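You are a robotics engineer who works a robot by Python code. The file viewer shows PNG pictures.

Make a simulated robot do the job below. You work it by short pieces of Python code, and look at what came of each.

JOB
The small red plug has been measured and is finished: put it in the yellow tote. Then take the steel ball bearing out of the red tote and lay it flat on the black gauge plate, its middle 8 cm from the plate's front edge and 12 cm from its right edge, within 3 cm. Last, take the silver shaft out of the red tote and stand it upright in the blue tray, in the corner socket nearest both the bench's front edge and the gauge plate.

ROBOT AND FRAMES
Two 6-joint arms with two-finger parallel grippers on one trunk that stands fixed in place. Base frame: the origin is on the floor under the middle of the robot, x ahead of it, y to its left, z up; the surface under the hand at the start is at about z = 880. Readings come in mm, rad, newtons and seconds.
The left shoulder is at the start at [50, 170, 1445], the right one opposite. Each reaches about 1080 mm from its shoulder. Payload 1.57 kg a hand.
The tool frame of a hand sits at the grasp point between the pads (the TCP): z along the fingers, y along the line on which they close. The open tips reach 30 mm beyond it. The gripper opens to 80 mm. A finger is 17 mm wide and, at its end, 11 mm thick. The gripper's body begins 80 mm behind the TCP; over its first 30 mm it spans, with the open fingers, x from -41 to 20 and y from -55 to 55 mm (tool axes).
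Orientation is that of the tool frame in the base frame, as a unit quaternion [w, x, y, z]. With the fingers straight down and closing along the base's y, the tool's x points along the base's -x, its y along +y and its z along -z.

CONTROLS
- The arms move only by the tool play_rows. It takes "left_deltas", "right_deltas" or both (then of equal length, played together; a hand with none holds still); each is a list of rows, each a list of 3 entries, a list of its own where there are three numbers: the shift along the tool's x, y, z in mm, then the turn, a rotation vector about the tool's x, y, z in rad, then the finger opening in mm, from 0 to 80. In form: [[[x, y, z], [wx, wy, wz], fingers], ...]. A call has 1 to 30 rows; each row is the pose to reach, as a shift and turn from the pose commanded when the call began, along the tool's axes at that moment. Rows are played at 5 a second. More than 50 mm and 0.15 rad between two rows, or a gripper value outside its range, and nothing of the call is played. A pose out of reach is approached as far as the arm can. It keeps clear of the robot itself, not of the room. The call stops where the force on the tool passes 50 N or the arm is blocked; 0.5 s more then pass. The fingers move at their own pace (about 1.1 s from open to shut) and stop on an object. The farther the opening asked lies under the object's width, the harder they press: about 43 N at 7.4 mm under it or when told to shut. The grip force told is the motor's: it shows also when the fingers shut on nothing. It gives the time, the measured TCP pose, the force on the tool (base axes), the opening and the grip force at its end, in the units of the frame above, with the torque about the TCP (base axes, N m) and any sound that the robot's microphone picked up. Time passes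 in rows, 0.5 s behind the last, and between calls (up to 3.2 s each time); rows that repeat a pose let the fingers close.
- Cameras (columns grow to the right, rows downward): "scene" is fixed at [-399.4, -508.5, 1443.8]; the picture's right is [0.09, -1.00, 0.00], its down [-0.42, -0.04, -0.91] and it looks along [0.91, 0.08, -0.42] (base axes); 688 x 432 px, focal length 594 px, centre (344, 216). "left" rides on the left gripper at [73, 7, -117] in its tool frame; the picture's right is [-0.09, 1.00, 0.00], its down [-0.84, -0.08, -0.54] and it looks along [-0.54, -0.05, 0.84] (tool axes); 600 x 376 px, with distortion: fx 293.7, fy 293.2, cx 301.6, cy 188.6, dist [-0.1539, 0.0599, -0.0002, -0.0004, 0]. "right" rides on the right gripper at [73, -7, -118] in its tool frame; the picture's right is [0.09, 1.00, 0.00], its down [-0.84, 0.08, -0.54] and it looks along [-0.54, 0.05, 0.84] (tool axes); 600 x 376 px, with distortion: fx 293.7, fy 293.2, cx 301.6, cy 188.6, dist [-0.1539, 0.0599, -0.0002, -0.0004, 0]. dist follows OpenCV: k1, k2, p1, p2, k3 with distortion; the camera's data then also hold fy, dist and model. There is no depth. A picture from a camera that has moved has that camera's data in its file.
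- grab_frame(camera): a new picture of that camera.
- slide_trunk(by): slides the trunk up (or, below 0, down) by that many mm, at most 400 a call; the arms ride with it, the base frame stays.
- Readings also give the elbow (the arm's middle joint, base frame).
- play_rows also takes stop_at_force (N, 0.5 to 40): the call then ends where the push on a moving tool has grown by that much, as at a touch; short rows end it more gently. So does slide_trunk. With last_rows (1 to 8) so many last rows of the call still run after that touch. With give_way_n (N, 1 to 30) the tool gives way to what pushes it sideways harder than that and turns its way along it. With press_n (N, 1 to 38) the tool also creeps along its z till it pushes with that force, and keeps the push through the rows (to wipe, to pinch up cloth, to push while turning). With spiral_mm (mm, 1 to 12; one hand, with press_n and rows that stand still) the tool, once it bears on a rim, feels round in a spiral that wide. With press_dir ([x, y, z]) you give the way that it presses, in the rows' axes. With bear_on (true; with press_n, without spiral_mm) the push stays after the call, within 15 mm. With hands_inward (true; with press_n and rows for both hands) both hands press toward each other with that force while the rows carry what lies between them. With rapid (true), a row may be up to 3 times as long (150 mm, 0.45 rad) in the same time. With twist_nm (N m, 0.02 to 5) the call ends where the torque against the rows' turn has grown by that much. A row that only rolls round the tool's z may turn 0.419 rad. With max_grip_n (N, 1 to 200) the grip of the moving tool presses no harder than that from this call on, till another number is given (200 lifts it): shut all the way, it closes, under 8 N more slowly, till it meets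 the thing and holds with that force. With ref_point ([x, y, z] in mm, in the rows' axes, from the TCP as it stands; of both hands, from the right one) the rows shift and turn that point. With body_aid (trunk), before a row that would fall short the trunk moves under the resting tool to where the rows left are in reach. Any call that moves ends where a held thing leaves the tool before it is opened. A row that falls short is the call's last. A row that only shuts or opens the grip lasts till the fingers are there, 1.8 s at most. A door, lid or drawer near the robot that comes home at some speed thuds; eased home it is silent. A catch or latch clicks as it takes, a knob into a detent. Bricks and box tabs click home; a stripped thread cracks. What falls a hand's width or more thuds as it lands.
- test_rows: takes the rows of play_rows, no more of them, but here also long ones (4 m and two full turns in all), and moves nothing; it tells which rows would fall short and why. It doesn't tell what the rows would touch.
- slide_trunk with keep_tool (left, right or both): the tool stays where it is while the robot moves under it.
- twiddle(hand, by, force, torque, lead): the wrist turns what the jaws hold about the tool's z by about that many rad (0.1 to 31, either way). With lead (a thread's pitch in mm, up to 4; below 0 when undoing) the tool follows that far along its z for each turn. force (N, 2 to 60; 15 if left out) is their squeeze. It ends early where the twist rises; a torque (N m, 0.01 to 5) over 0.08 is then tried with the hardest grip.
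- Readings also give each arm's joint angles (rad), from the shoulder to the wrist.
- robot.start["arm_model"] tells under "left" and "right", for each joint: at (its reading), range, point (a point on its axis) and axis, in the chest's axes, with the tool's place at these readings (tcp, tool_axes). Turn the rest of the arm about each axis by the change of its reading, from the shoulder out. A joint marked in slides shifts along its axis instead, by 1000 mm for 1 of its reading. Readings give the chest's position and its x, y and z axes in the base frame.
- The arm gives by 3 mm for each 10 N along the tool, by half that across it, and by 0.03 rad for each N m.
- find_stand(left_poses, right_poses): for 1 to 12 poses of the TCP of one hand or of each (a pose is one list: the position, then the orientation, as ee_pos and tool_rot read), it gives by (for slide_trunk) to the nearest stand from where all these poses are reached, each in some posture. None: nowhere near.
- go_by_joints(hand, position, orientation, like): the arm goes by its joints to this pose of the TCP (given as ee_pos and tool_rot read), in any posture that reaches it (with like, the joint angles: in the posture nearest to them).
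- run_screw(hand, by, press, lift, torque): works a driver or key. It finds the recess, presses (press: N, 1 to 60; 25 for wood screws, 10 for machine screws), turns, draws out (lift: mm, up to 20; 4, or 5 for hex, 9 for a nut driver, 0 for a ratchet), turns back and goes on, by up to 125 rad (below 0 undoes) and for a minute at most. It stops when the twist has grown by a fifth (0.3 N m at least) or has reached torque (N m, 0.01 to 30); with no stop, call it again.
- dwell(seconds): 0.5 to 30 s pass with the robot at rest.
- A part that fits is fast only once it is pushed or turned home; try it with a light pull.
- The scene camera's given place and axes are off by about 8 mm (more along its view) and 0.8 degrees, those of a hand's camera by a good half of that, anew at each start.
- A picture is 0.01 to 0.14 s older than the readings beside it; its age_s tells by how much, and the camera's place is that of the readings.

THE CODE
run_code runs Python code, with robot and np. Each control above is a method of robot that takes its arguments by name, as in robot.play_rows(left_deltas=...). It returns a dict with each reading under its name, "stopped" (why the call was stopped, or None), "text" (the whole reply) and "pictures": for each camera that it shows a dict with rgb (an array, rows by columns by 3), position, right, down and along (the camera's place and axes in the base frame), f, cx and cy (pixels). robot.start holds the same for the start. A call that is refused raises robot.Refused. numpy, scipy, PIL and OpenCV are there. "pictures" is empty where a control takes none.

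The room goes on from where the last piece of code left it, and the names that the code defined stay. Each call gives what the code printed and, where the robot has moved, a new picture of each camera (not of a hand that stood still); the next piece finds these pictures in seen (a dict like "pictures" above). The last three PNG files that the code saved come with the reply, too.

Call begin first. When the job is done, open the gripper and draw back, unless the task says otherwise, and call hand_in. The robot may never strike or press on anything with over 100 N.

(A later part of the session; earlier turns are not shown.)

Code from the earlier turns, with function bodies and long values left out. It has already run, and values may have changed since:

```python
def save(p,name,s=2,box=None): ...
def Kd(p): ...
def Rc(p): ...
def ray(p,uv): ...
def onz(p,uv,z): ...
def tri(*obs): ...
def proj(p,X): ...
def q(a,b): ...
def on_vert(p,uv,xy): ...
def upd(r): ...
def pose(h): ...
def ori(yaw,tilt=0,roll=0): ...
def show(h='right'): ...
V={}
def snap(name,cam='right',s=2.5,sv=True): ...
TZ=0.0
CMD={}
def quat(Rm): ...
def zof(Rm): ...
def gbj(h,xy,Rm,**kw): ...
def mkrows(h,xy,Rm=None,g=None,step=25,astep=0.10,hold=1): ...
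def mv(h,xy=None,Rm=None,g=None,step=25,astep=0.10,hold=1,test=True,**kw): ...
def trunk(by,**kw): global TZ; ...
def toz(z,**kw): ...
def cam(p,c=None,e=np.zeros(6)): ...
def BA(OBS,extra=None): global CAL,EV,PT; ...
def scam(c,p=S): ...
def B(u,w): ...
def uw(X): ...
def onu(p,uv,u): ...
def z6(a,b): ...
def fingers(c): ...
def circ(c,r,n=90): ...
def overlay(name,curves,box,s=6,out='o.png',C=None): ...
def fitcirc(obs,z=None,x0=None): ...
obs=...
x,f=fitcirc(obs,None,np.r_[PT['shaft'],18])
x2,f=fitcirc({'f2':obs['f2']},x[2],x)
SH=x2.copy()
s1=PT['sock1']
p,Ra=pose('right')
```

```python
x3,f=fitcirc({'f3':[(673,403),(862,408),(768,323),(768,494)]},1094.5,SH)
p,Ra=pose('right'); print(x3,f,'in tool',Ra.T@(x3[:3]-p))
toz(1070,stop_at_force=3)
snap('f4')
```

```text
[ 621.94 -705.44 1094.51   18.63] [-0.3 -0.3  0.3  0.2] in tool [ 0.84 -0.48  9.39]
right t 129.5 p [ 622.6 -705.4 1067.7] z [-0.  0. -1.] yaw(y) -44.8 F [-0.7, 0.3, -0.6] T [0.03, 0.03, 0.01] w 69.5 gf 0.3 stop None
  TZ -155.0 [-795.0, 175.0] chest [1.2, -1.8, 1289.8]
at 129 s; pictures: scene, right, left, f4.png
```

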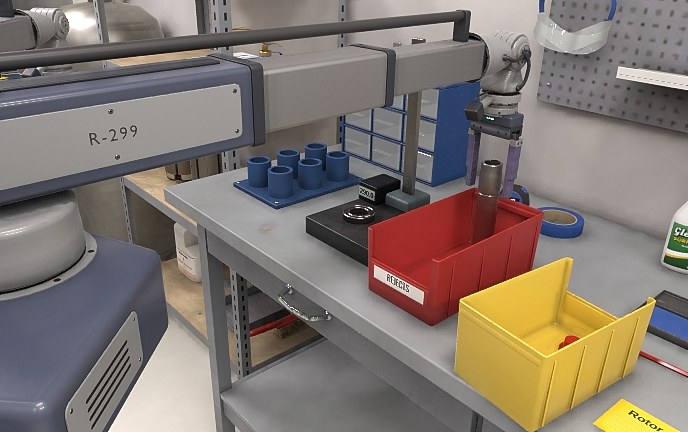

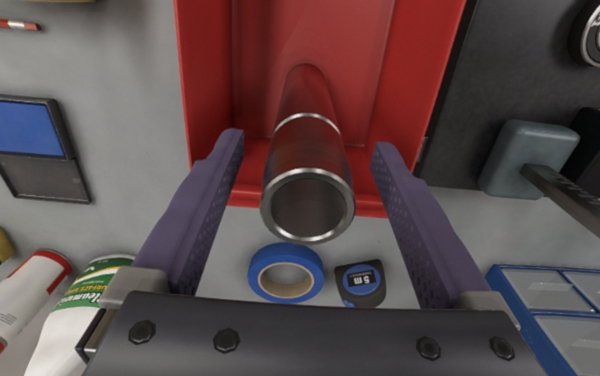

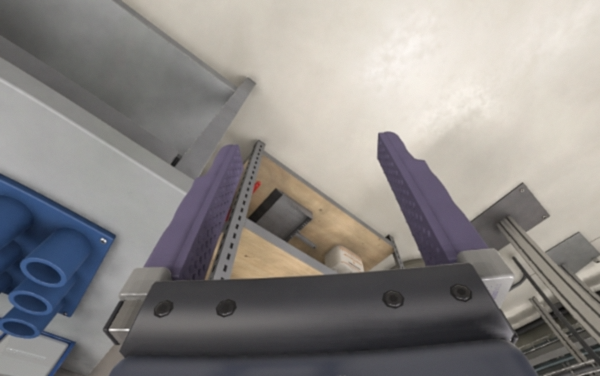

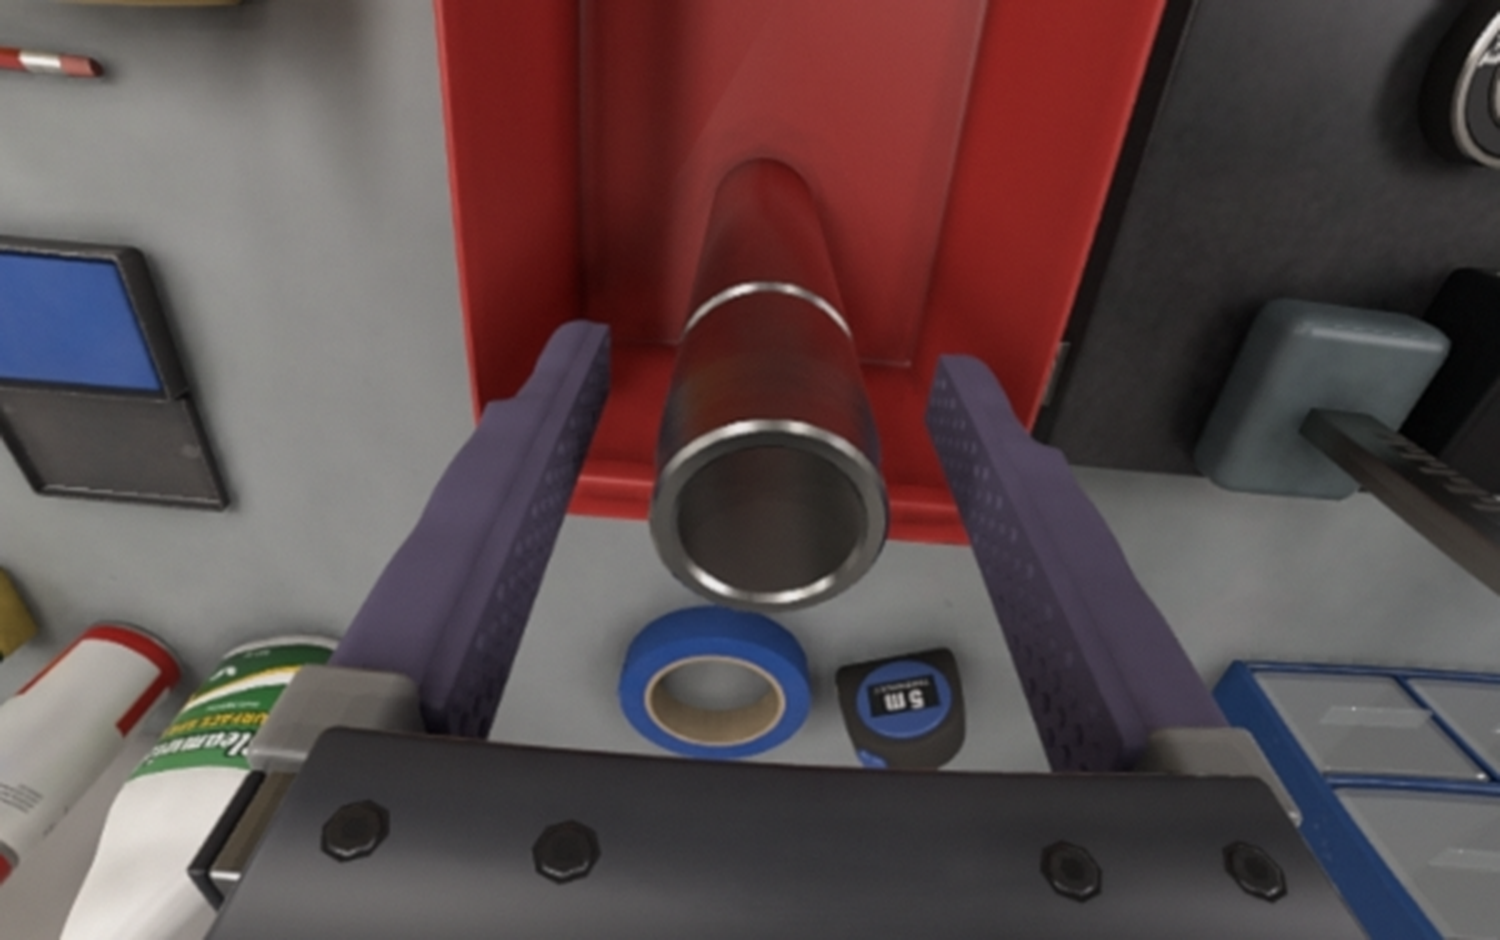

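```python
mv('right',g=46,hold=2,test=False)
mv('right',g=0,hold=5,max_grip_n=60,test=False)
GRAB_S=pose('right')[0]; TZ_S=TZ
snap('f5',sv=False)
trunk(15,stop_at_force=25)
r=upd(robot.dwell(seconds=1.0)); show()
snap('f6')
```

```text
right t 131.0 p [ 623.1 -705.1 1067.8] z [-0.01  0.   -1.  ] yaw(y) -44.8 F [-0.3, 0.6, 0.3] T [0.0, 0.02, -0.01] w 45.8 gf 0.0 stop None
right t 132.8 p [ 622.2 -705.9 1067.8] z [-0. -0. -1.] yaw(y) -44.8 F [-0.6, -0.6, -0.1] T [-0.05, -0.06, -0.01] w 40.0 gf 43.4 stop None
right t 134.2 p [ 623.7 -706.1 1082. ] z [-0. -0. -1.] yaw(y) -44.8 F [0.4, 0.0, -9.1] T [0.01, -0.03, 0.02] w 40.0 gf 42.8 stop None
  TZ -140.0 [-810.0, 160.0] chest [0.8, -1.8, 1302.3]
right t 135.2 p [ 623.7 -706.1 1082. ] z [-0. -0. -1.] yaw(y) -44.8 F [-0.3, 0.3, -9.9] T [0.0, 0.03, 0.01] w 40.0 gf 43.3 stop None
at 135 s; pictures: scene, right, left, f6.png
```

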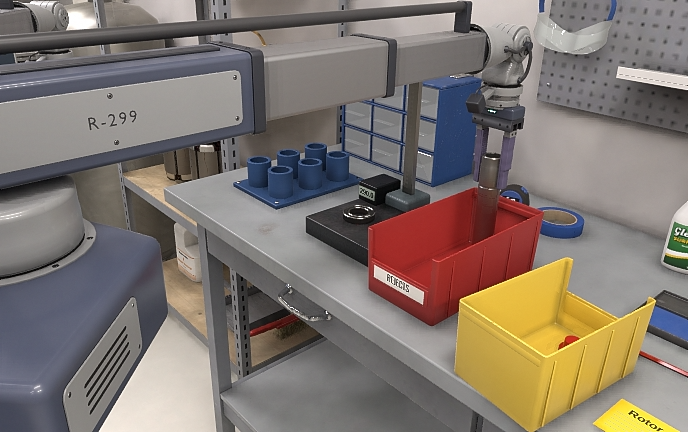

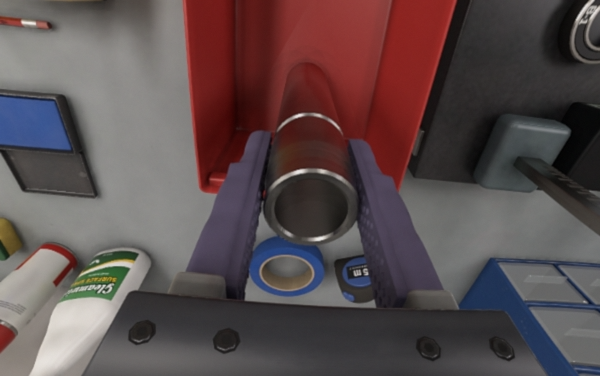

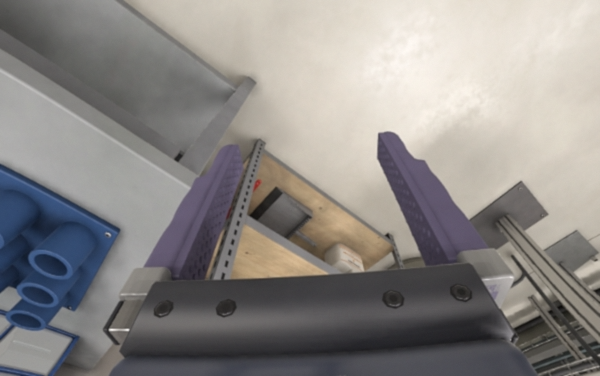

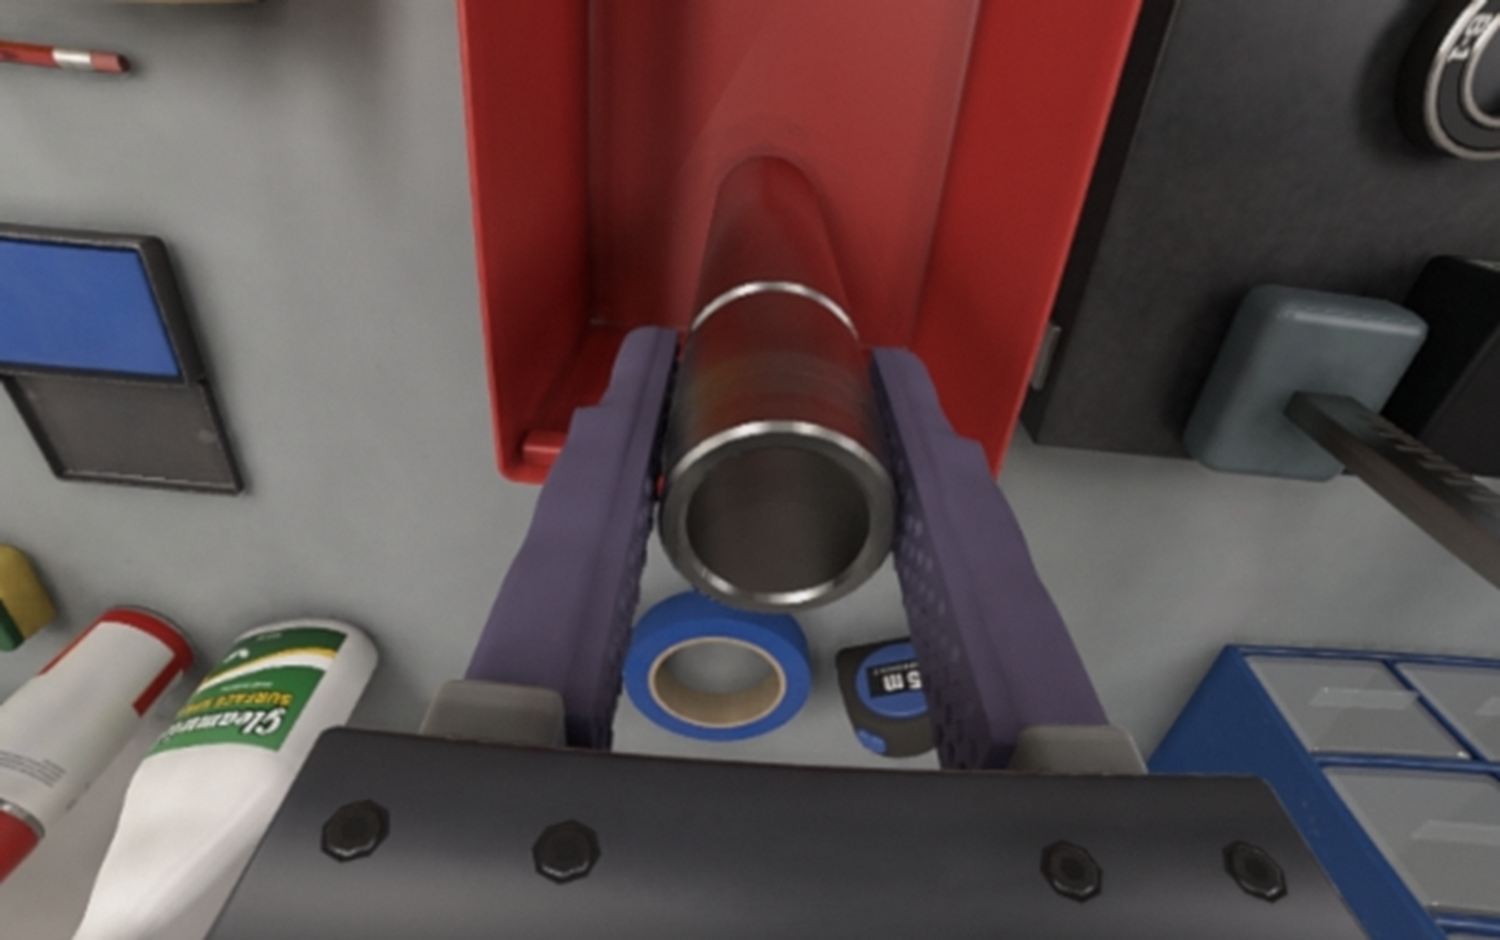

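```python
toz(1228)
snap('f7',sv=False)
mv('right',B(-130,-60),step=12,hold=2)
snap('g1'); snap('s6','scene')
```

```text
right t 137.4 p [ 624.2 -707.4 1225.8] z [-0. -0. -1.] yaw(y) -44.8 F [-0.3, -0.2, -9.6] T [0.01, -0.02, 0.02] w 40.0 gf 42.9 stop None
  TZ 3.0 [-953.0, 17.0] chest [3.3, -1.4, 1447.4]
right t 141.8 p [ 461.  -545.2 1226.2] z [-0. -0. -1.] yaw(y) -44.8 F [0.3, 0.0, -9.9] T [0.03, 0.0, 0.01] w 40.0 gf 43.3 stop None
at 142 s; pictures: scene, right, left, g1.png, s6.png
```

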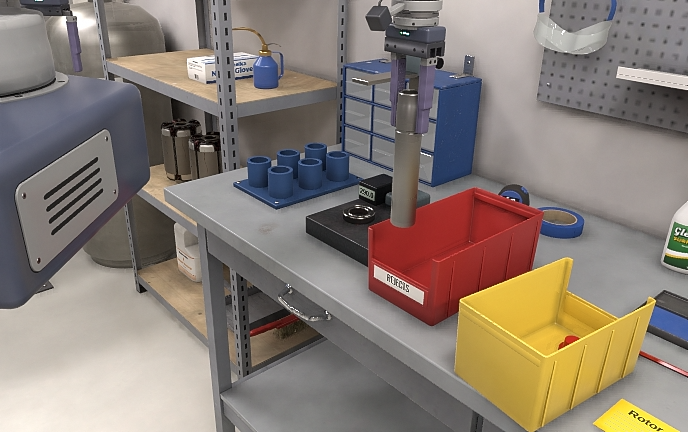

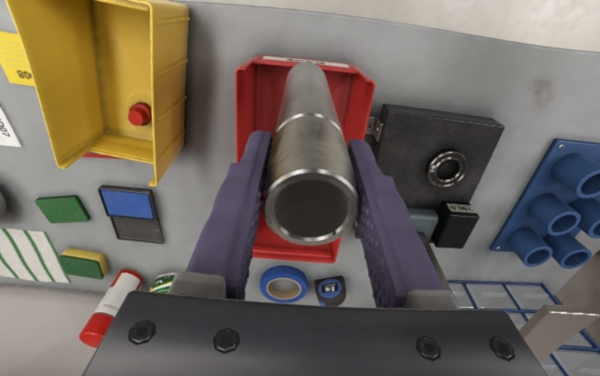

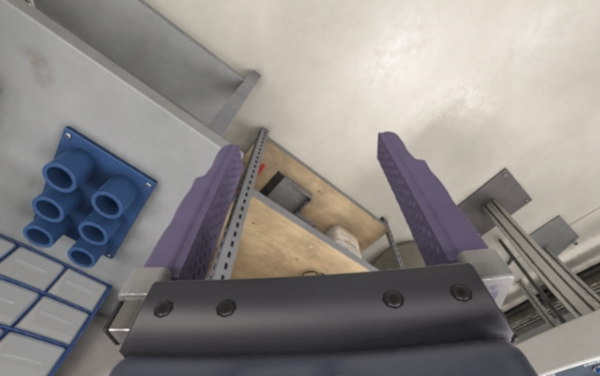

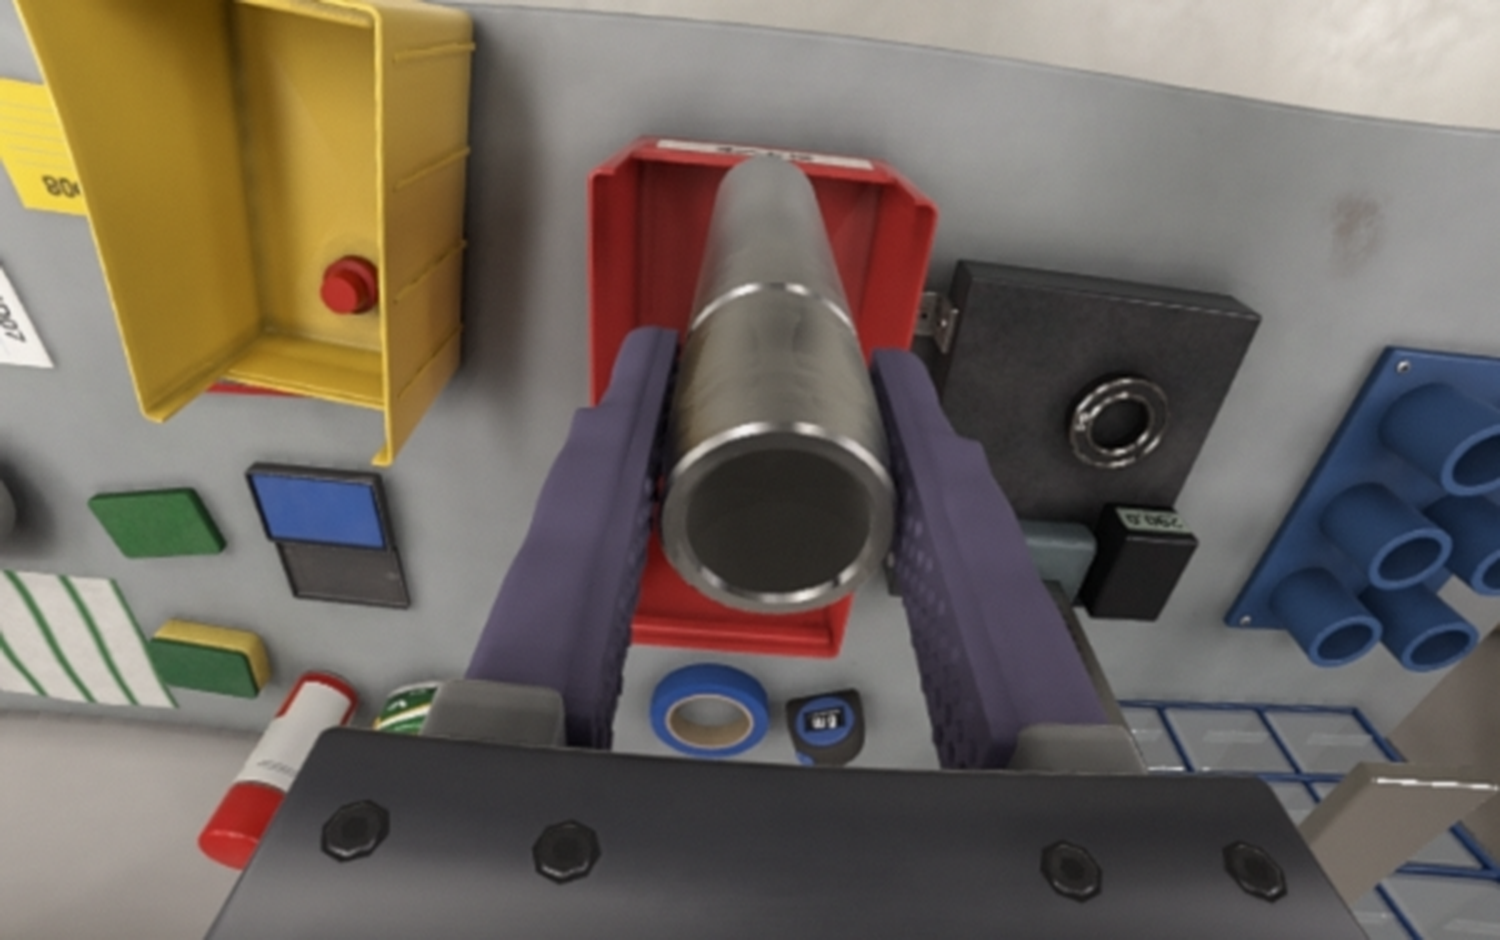

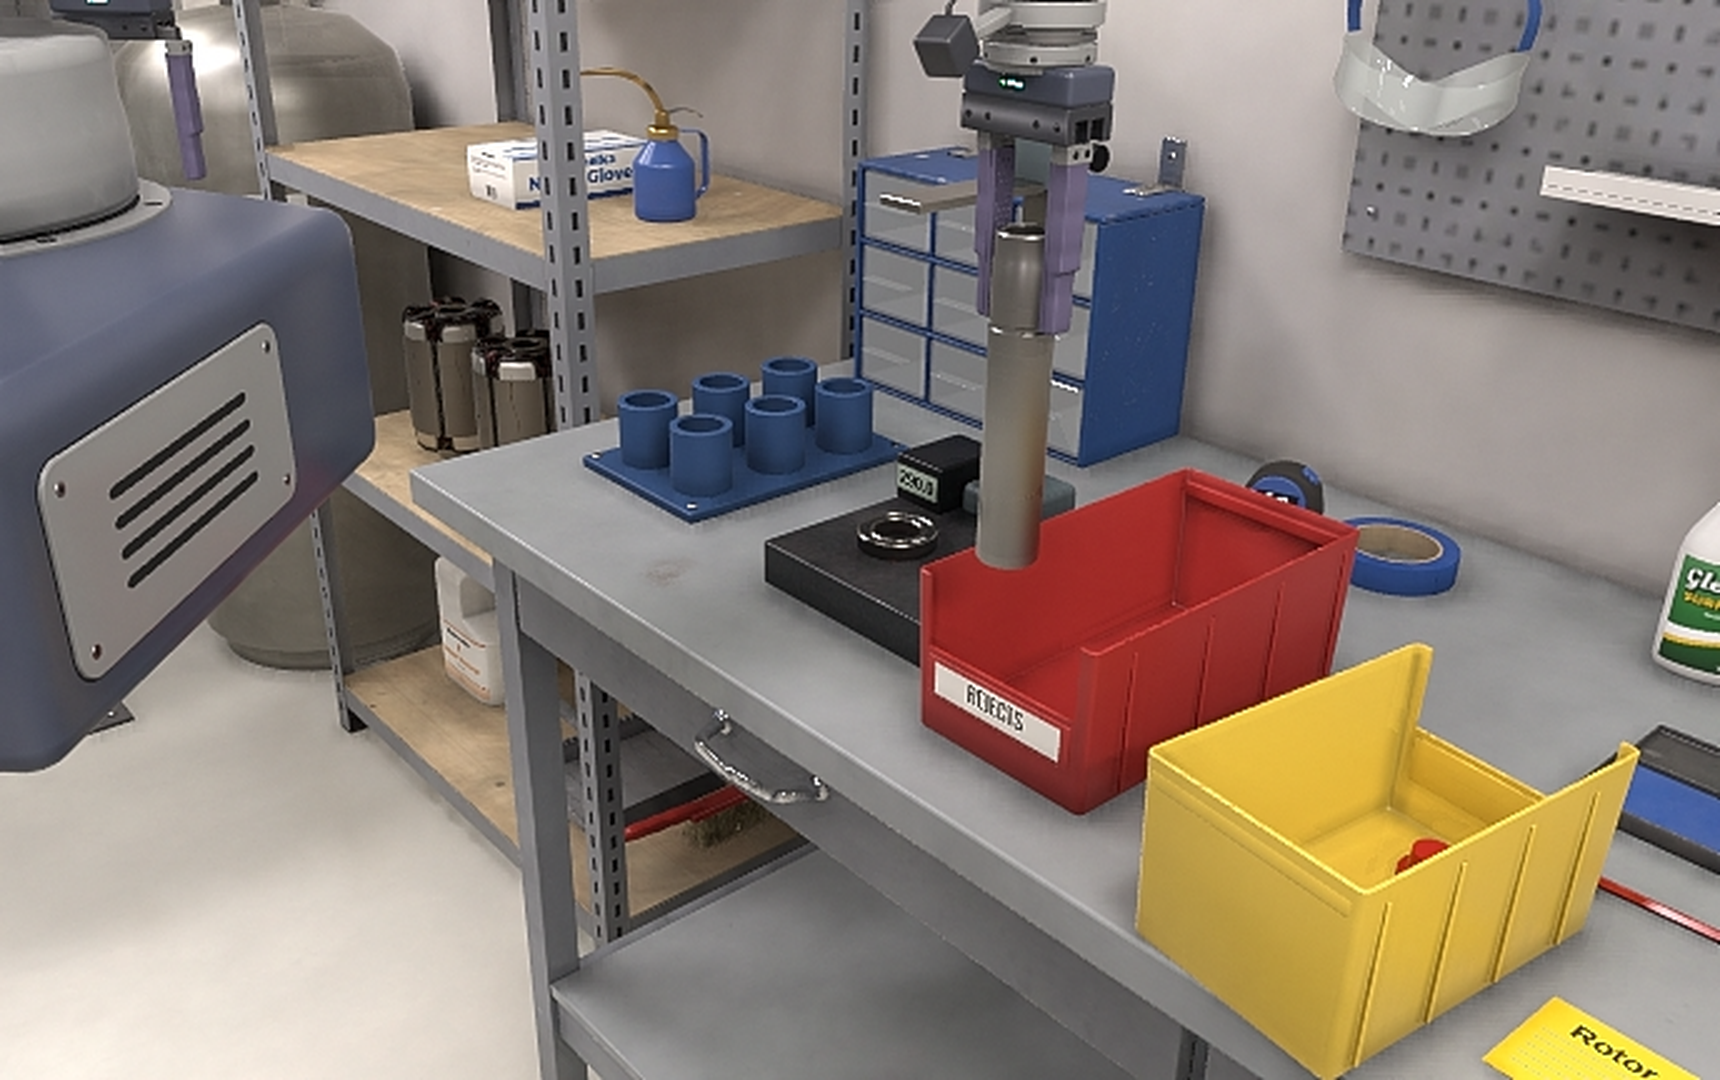

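```python
mv('right',B(130,-60),step=12,hold=0)
mv('right',B(385.5,-40),step=12,hold=0)
mv('right',B(385.5,67.4),step=10,hold=3)
toz(1149)
upd(robot.dwell(seconds=1.0)); show()
snap('g2'); snap('l2','left'); snap('s7','scene',sv=False); save(V['s7'],'s7.png',6,(220,20,370,220))
```

```text
right t 146.6 p [ 647.1 -362.1 1226.4] z [-0. -0. -1.] yaw(y) -44.8 F [-0.5, -0.7, -9.4] T [-0.02, 0.01, -0.02] w 40.0 gf 42.9 stop None
right t 151.5 p [ 840.  -192.2 1226.2] z [-0. -0. -1.] yaw(y) -44.8 F [-0.5, 0.4, -9.4] T [0.02, 0.01, 0.0] w 40.0 gf 42.5 stop None
right t 154.5 p [ 915.9 -269.1 1226.7] z [-0. -0. -1.] yaw(y) -44.8 F [0.1, 0.1, -9.8] T [0.0, 0.01, -0.03] w 40.0 gf 43.1 stop None
right t 156.1 p [ 915.6 -268.7 1150.6] z [-0. -0. -1.] yaw(y) -44.8 F [0.0, 0.1, -9.2] T [-0.02, 0.01, -0.01] w 40.0 gf 43.2 stop None
  TZ -76.0 [-874.0, 96.0] chest [2.6, 0.7, 1372.0]
right t 157.1 p [ 916.  -269.6 1150.2] z [-0. -0. -1.] yaw(y) -44.8 F [0.2, 0.4, -10.1] T [0.0, -0.03, 0.01] w 40.0 gf 43.2 stop None
at 157 s; pictures: scene, right, left, g2.png, l2.png, s7.png
```

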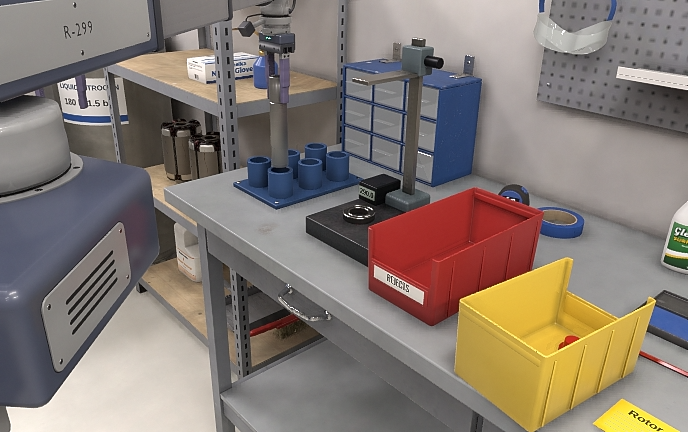

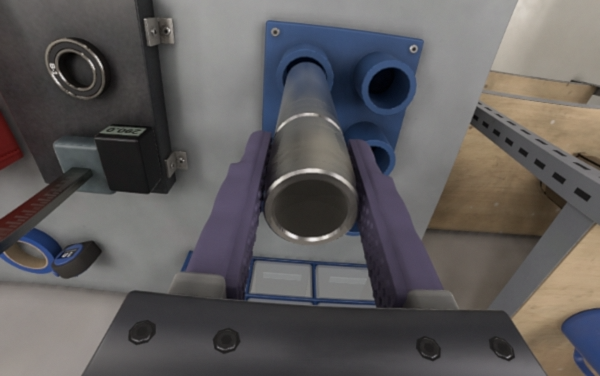

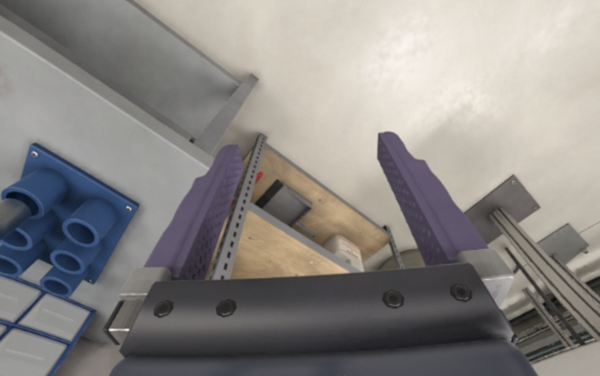

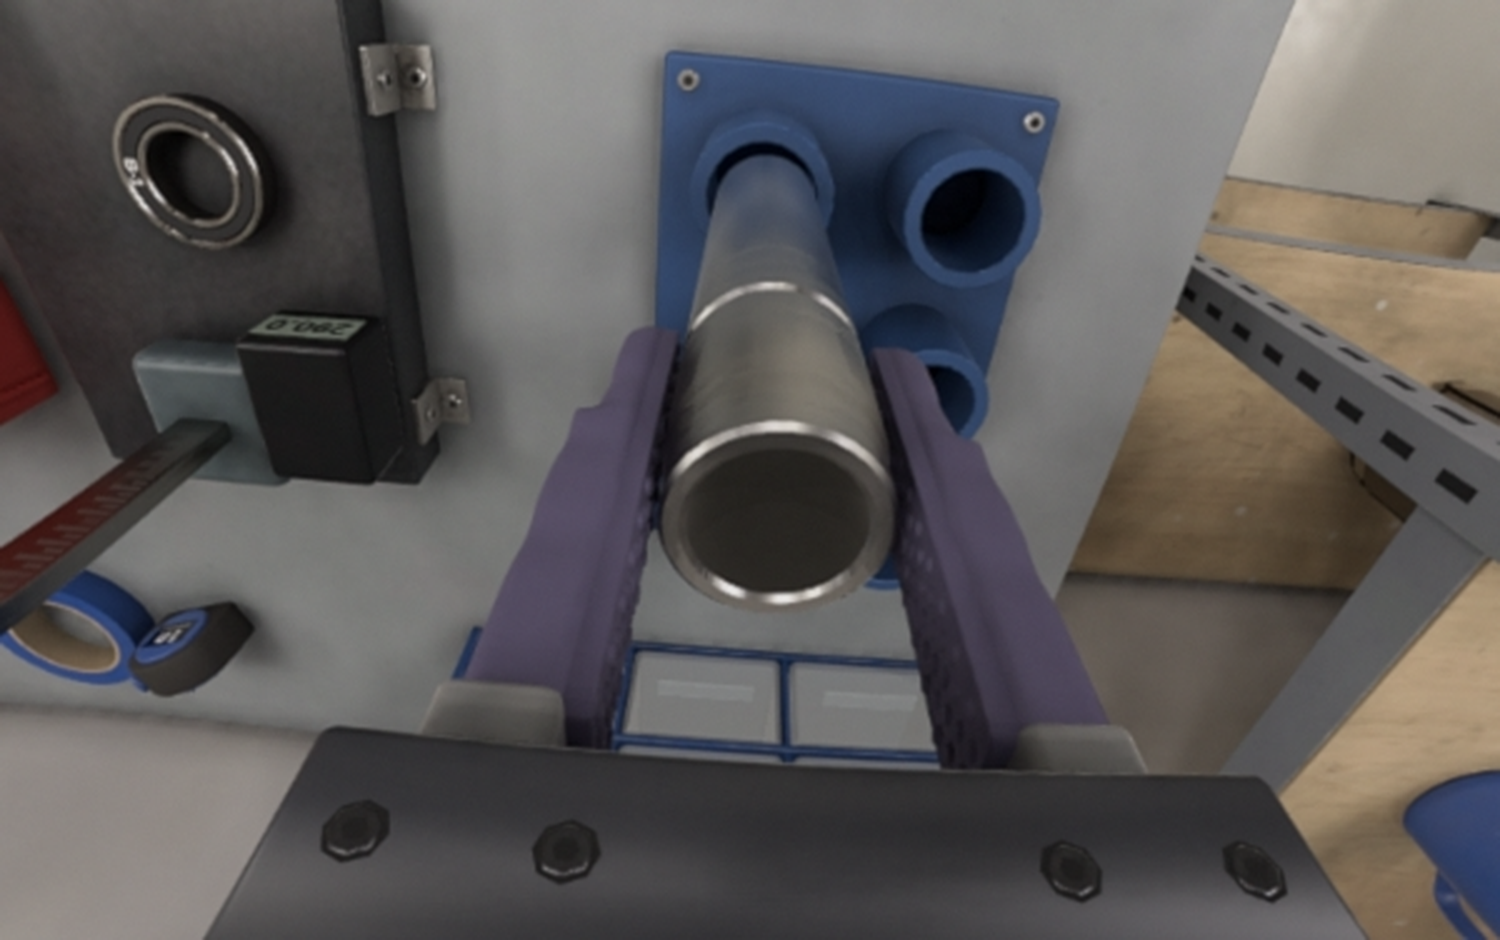

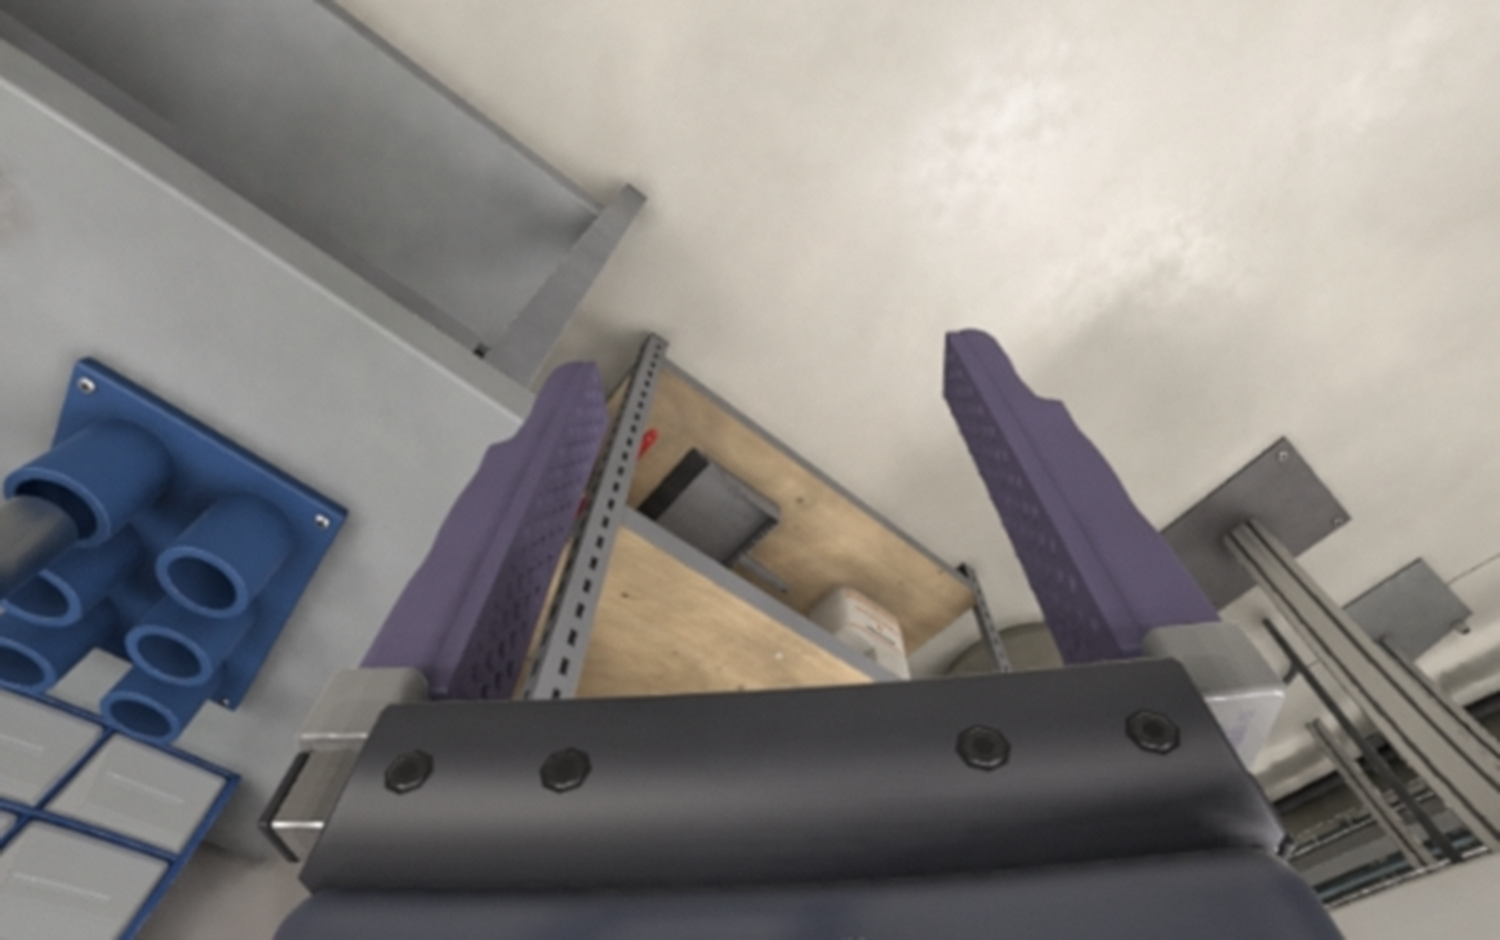

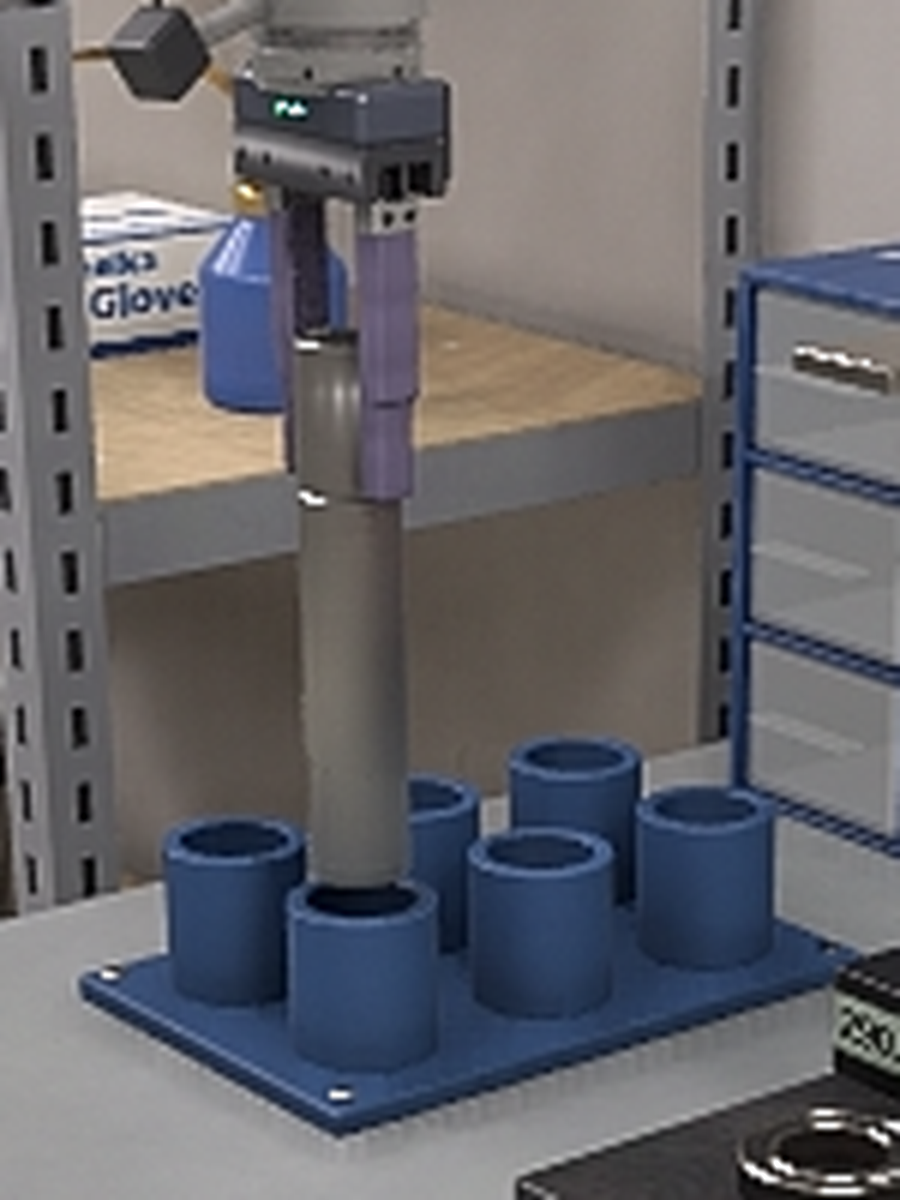

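```python
trunk(-8,stop_at_force=3)
snap('g3',sv=False); save(V['g3'],'g3.png',12,(265,35,345,110))
snap('s7','scene',sv=False); save(V['s7'],'s7.png',16,(255,140,305,205))
```

```text
right t 158.3 p [ 915.6 -269.4 1142.1] z [-0. -0. -1.] yaw(y) -44.8 F [-0.8, -0.1, -9.8] T [-0.01, 0.02, 0.0] w 40.0 gf 42.9 stop None
  TZ -84.0 [-866.0, 104.0] chest [2.5, -1.1, 1362.9]
at 158 s; pictures: scene, right, left, g3.png, s7.png
```

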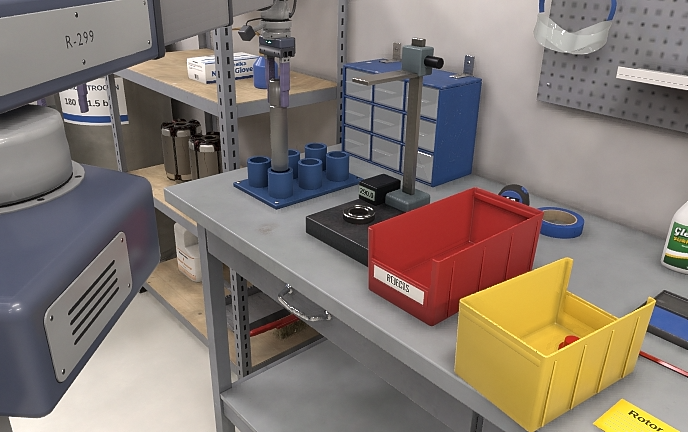

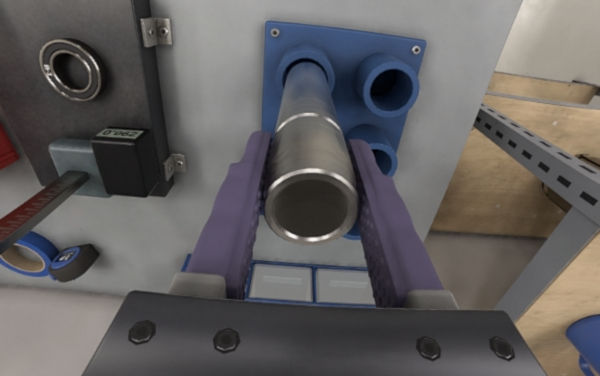

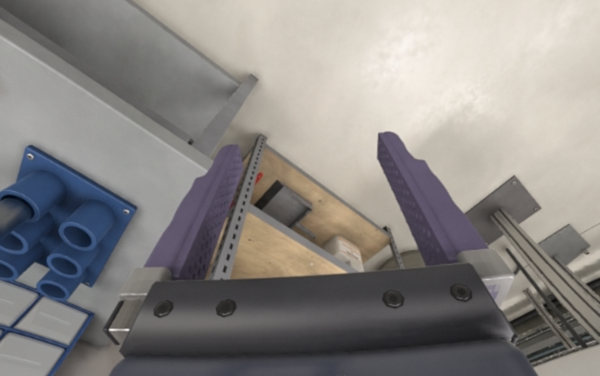

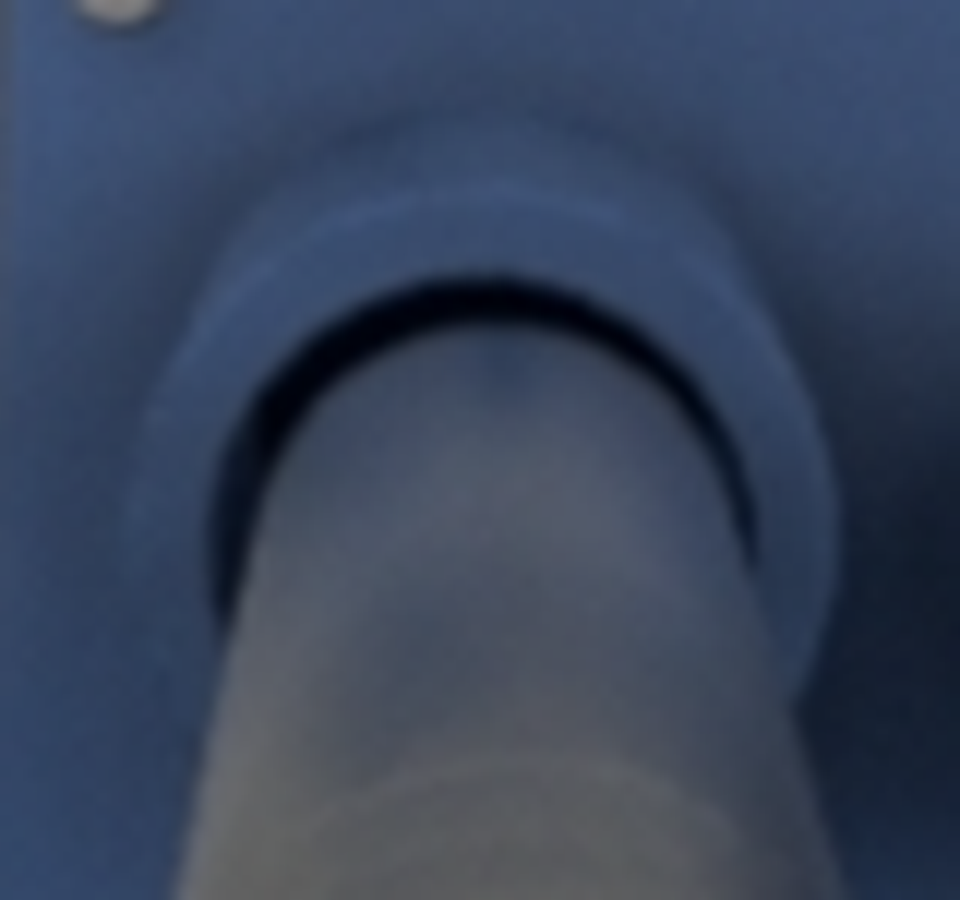

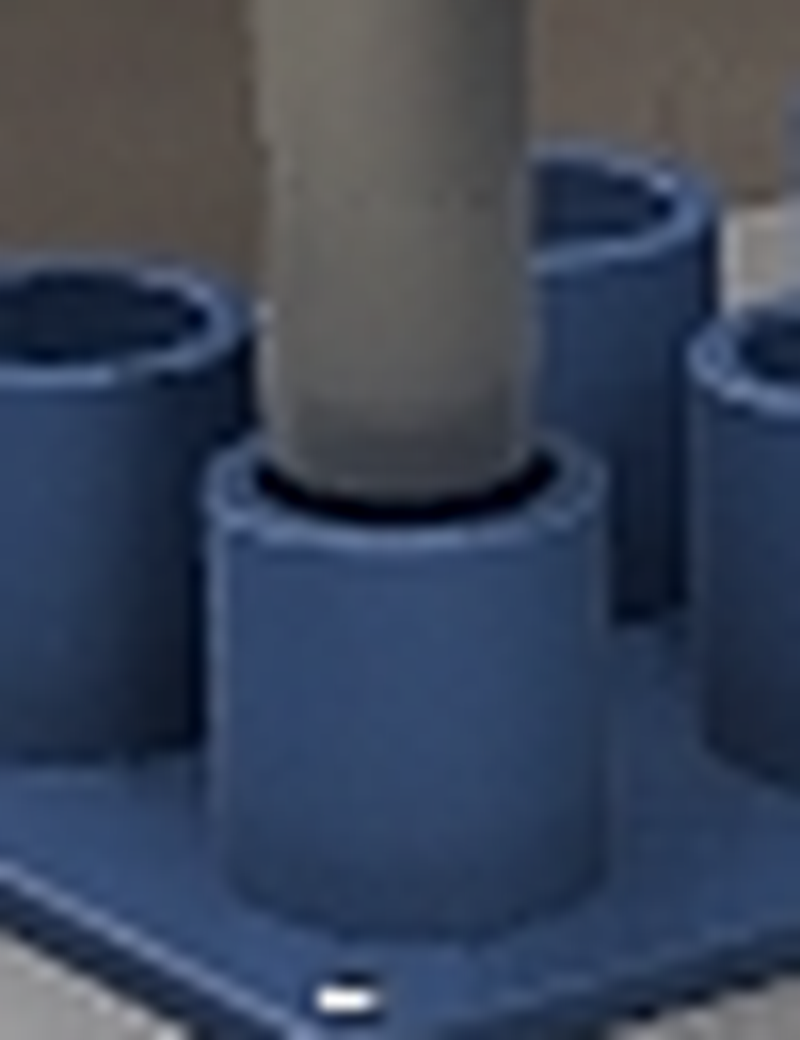

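```python
mv('right',B(383.9,67.5),hold=3)
snap('g4',sv=False); save(V['g4'],'g4.png',12,(265,35,345,110))
r=trunk(-20,stop_at_force=4)
snap('g5',sv=False); save(V['g5'],'g5.png',12,(265,35,345,110))
```

```text
right t 159.2 p [ 915.1 -270.2 1140.9] z [-0. -0. -1.] yaw(y) -44.8 F [0.2, 0.5, -9.7] T [0.0, 0.02, 0.01] w 40.0 gf 42.6 stop None
right t 161.2 p [ 915.6 -270.3 1122.1] z [-0. -0. -1.] yaw(y) -44.8 F [0.5, 0.5, -9.4] T [0.01, 0.01, -0.01] w 40.0 gf 43.4 stop None
  TZ -104.0 [-846.0, 124.0] chest [3.0, -0.9, 1343.5]
at 161 s; pictures: scene, right, left, g4.png, g5.png
```

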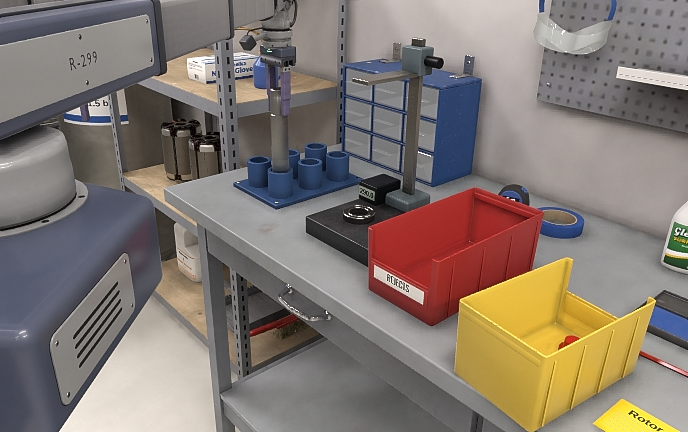

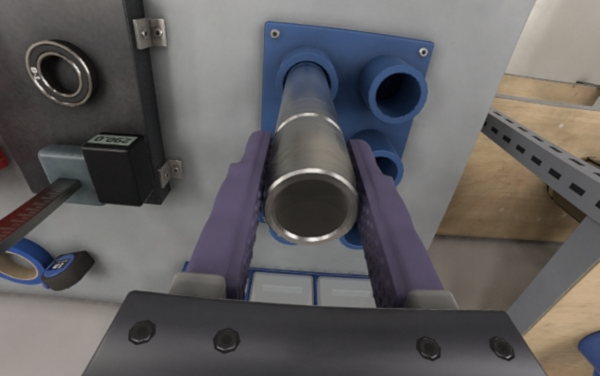

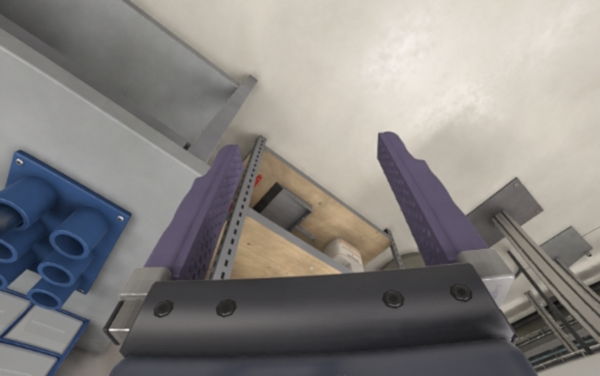

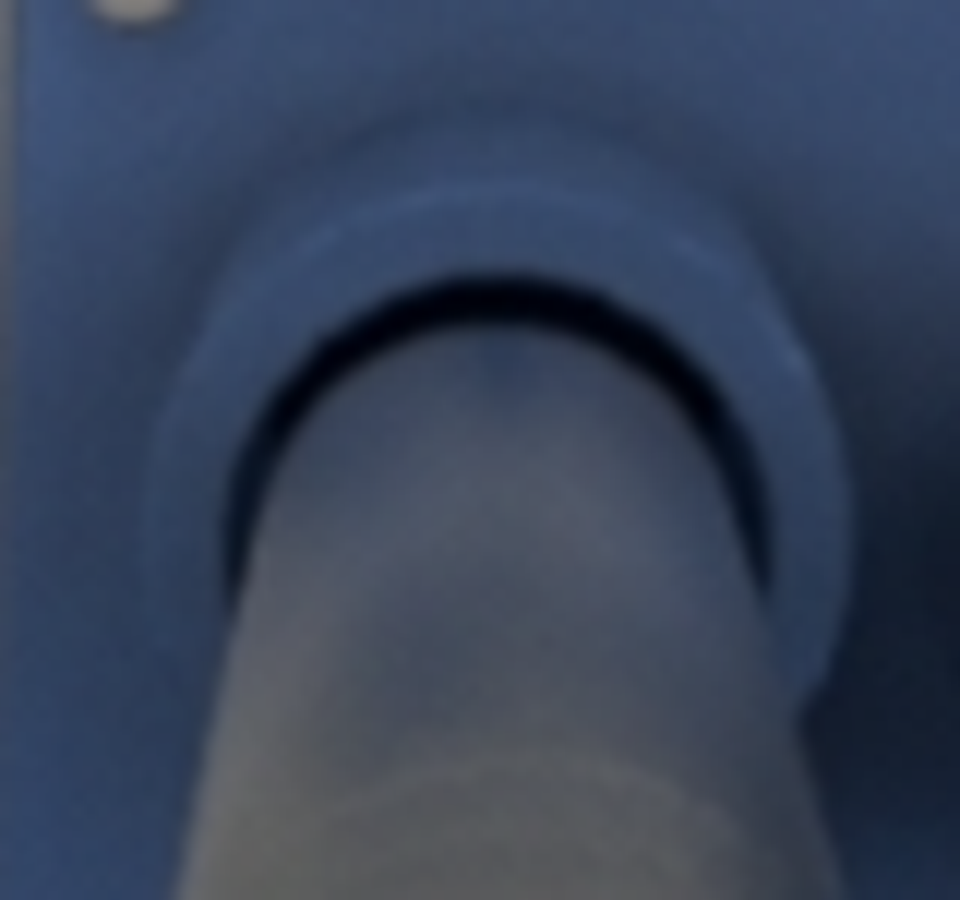

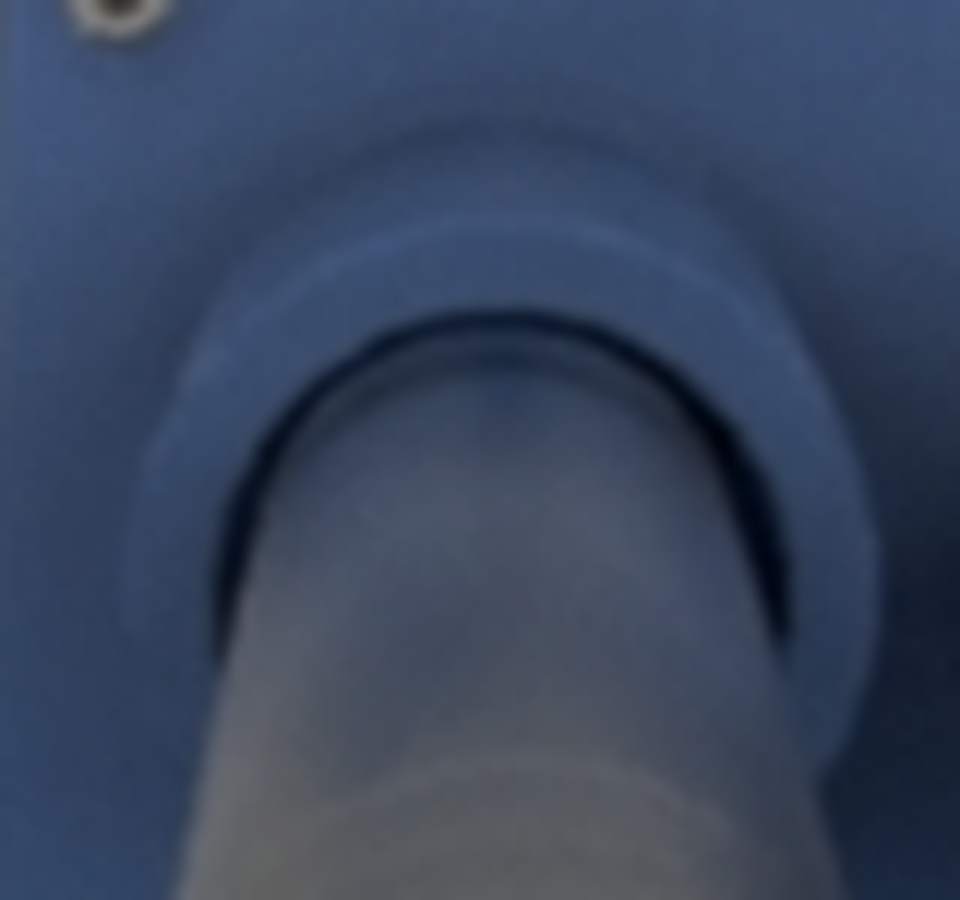

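```python
r=trunk(-58,stop_at_force=7)
upd(robot.dwell(seconds=1.0)); show()
print('foot z approx',pose('right')[0][2]-(GRAB_S[2]-884.5))
snap('g6'); snap('s7','scene',sv=False); save(V['s7'],'s7.png',6,(220,20,370,220))
```

```text
right t 164.7 p [ 917.3 -270.7 1075.6] z [-0.01  0.   -1.  ] yaw(y) -44.8 F [0.0, 0.2, -9.9] T [0.0, -0.01, 0.03] w 40.0 gf 43.2 stop the force on the tool changed by as much as was asked; the commanded pose is now the measured one
  TZ -147.0 [-803.0, 167.0] chest [4.3, -1.1, 1297.4]
right t 165.7 p [ 916.7 -271.4 1076.8] z [-0. -0. -1.] yaw(y) -44.8 F [0.1, 0.2, -9.7] T [0.01, -0.01, -0.01] w 40.0 gf 43.1 stop None
foot z approx 893.5
at 166 s; pictures: scene, right, left, g6.png, s7.png
```

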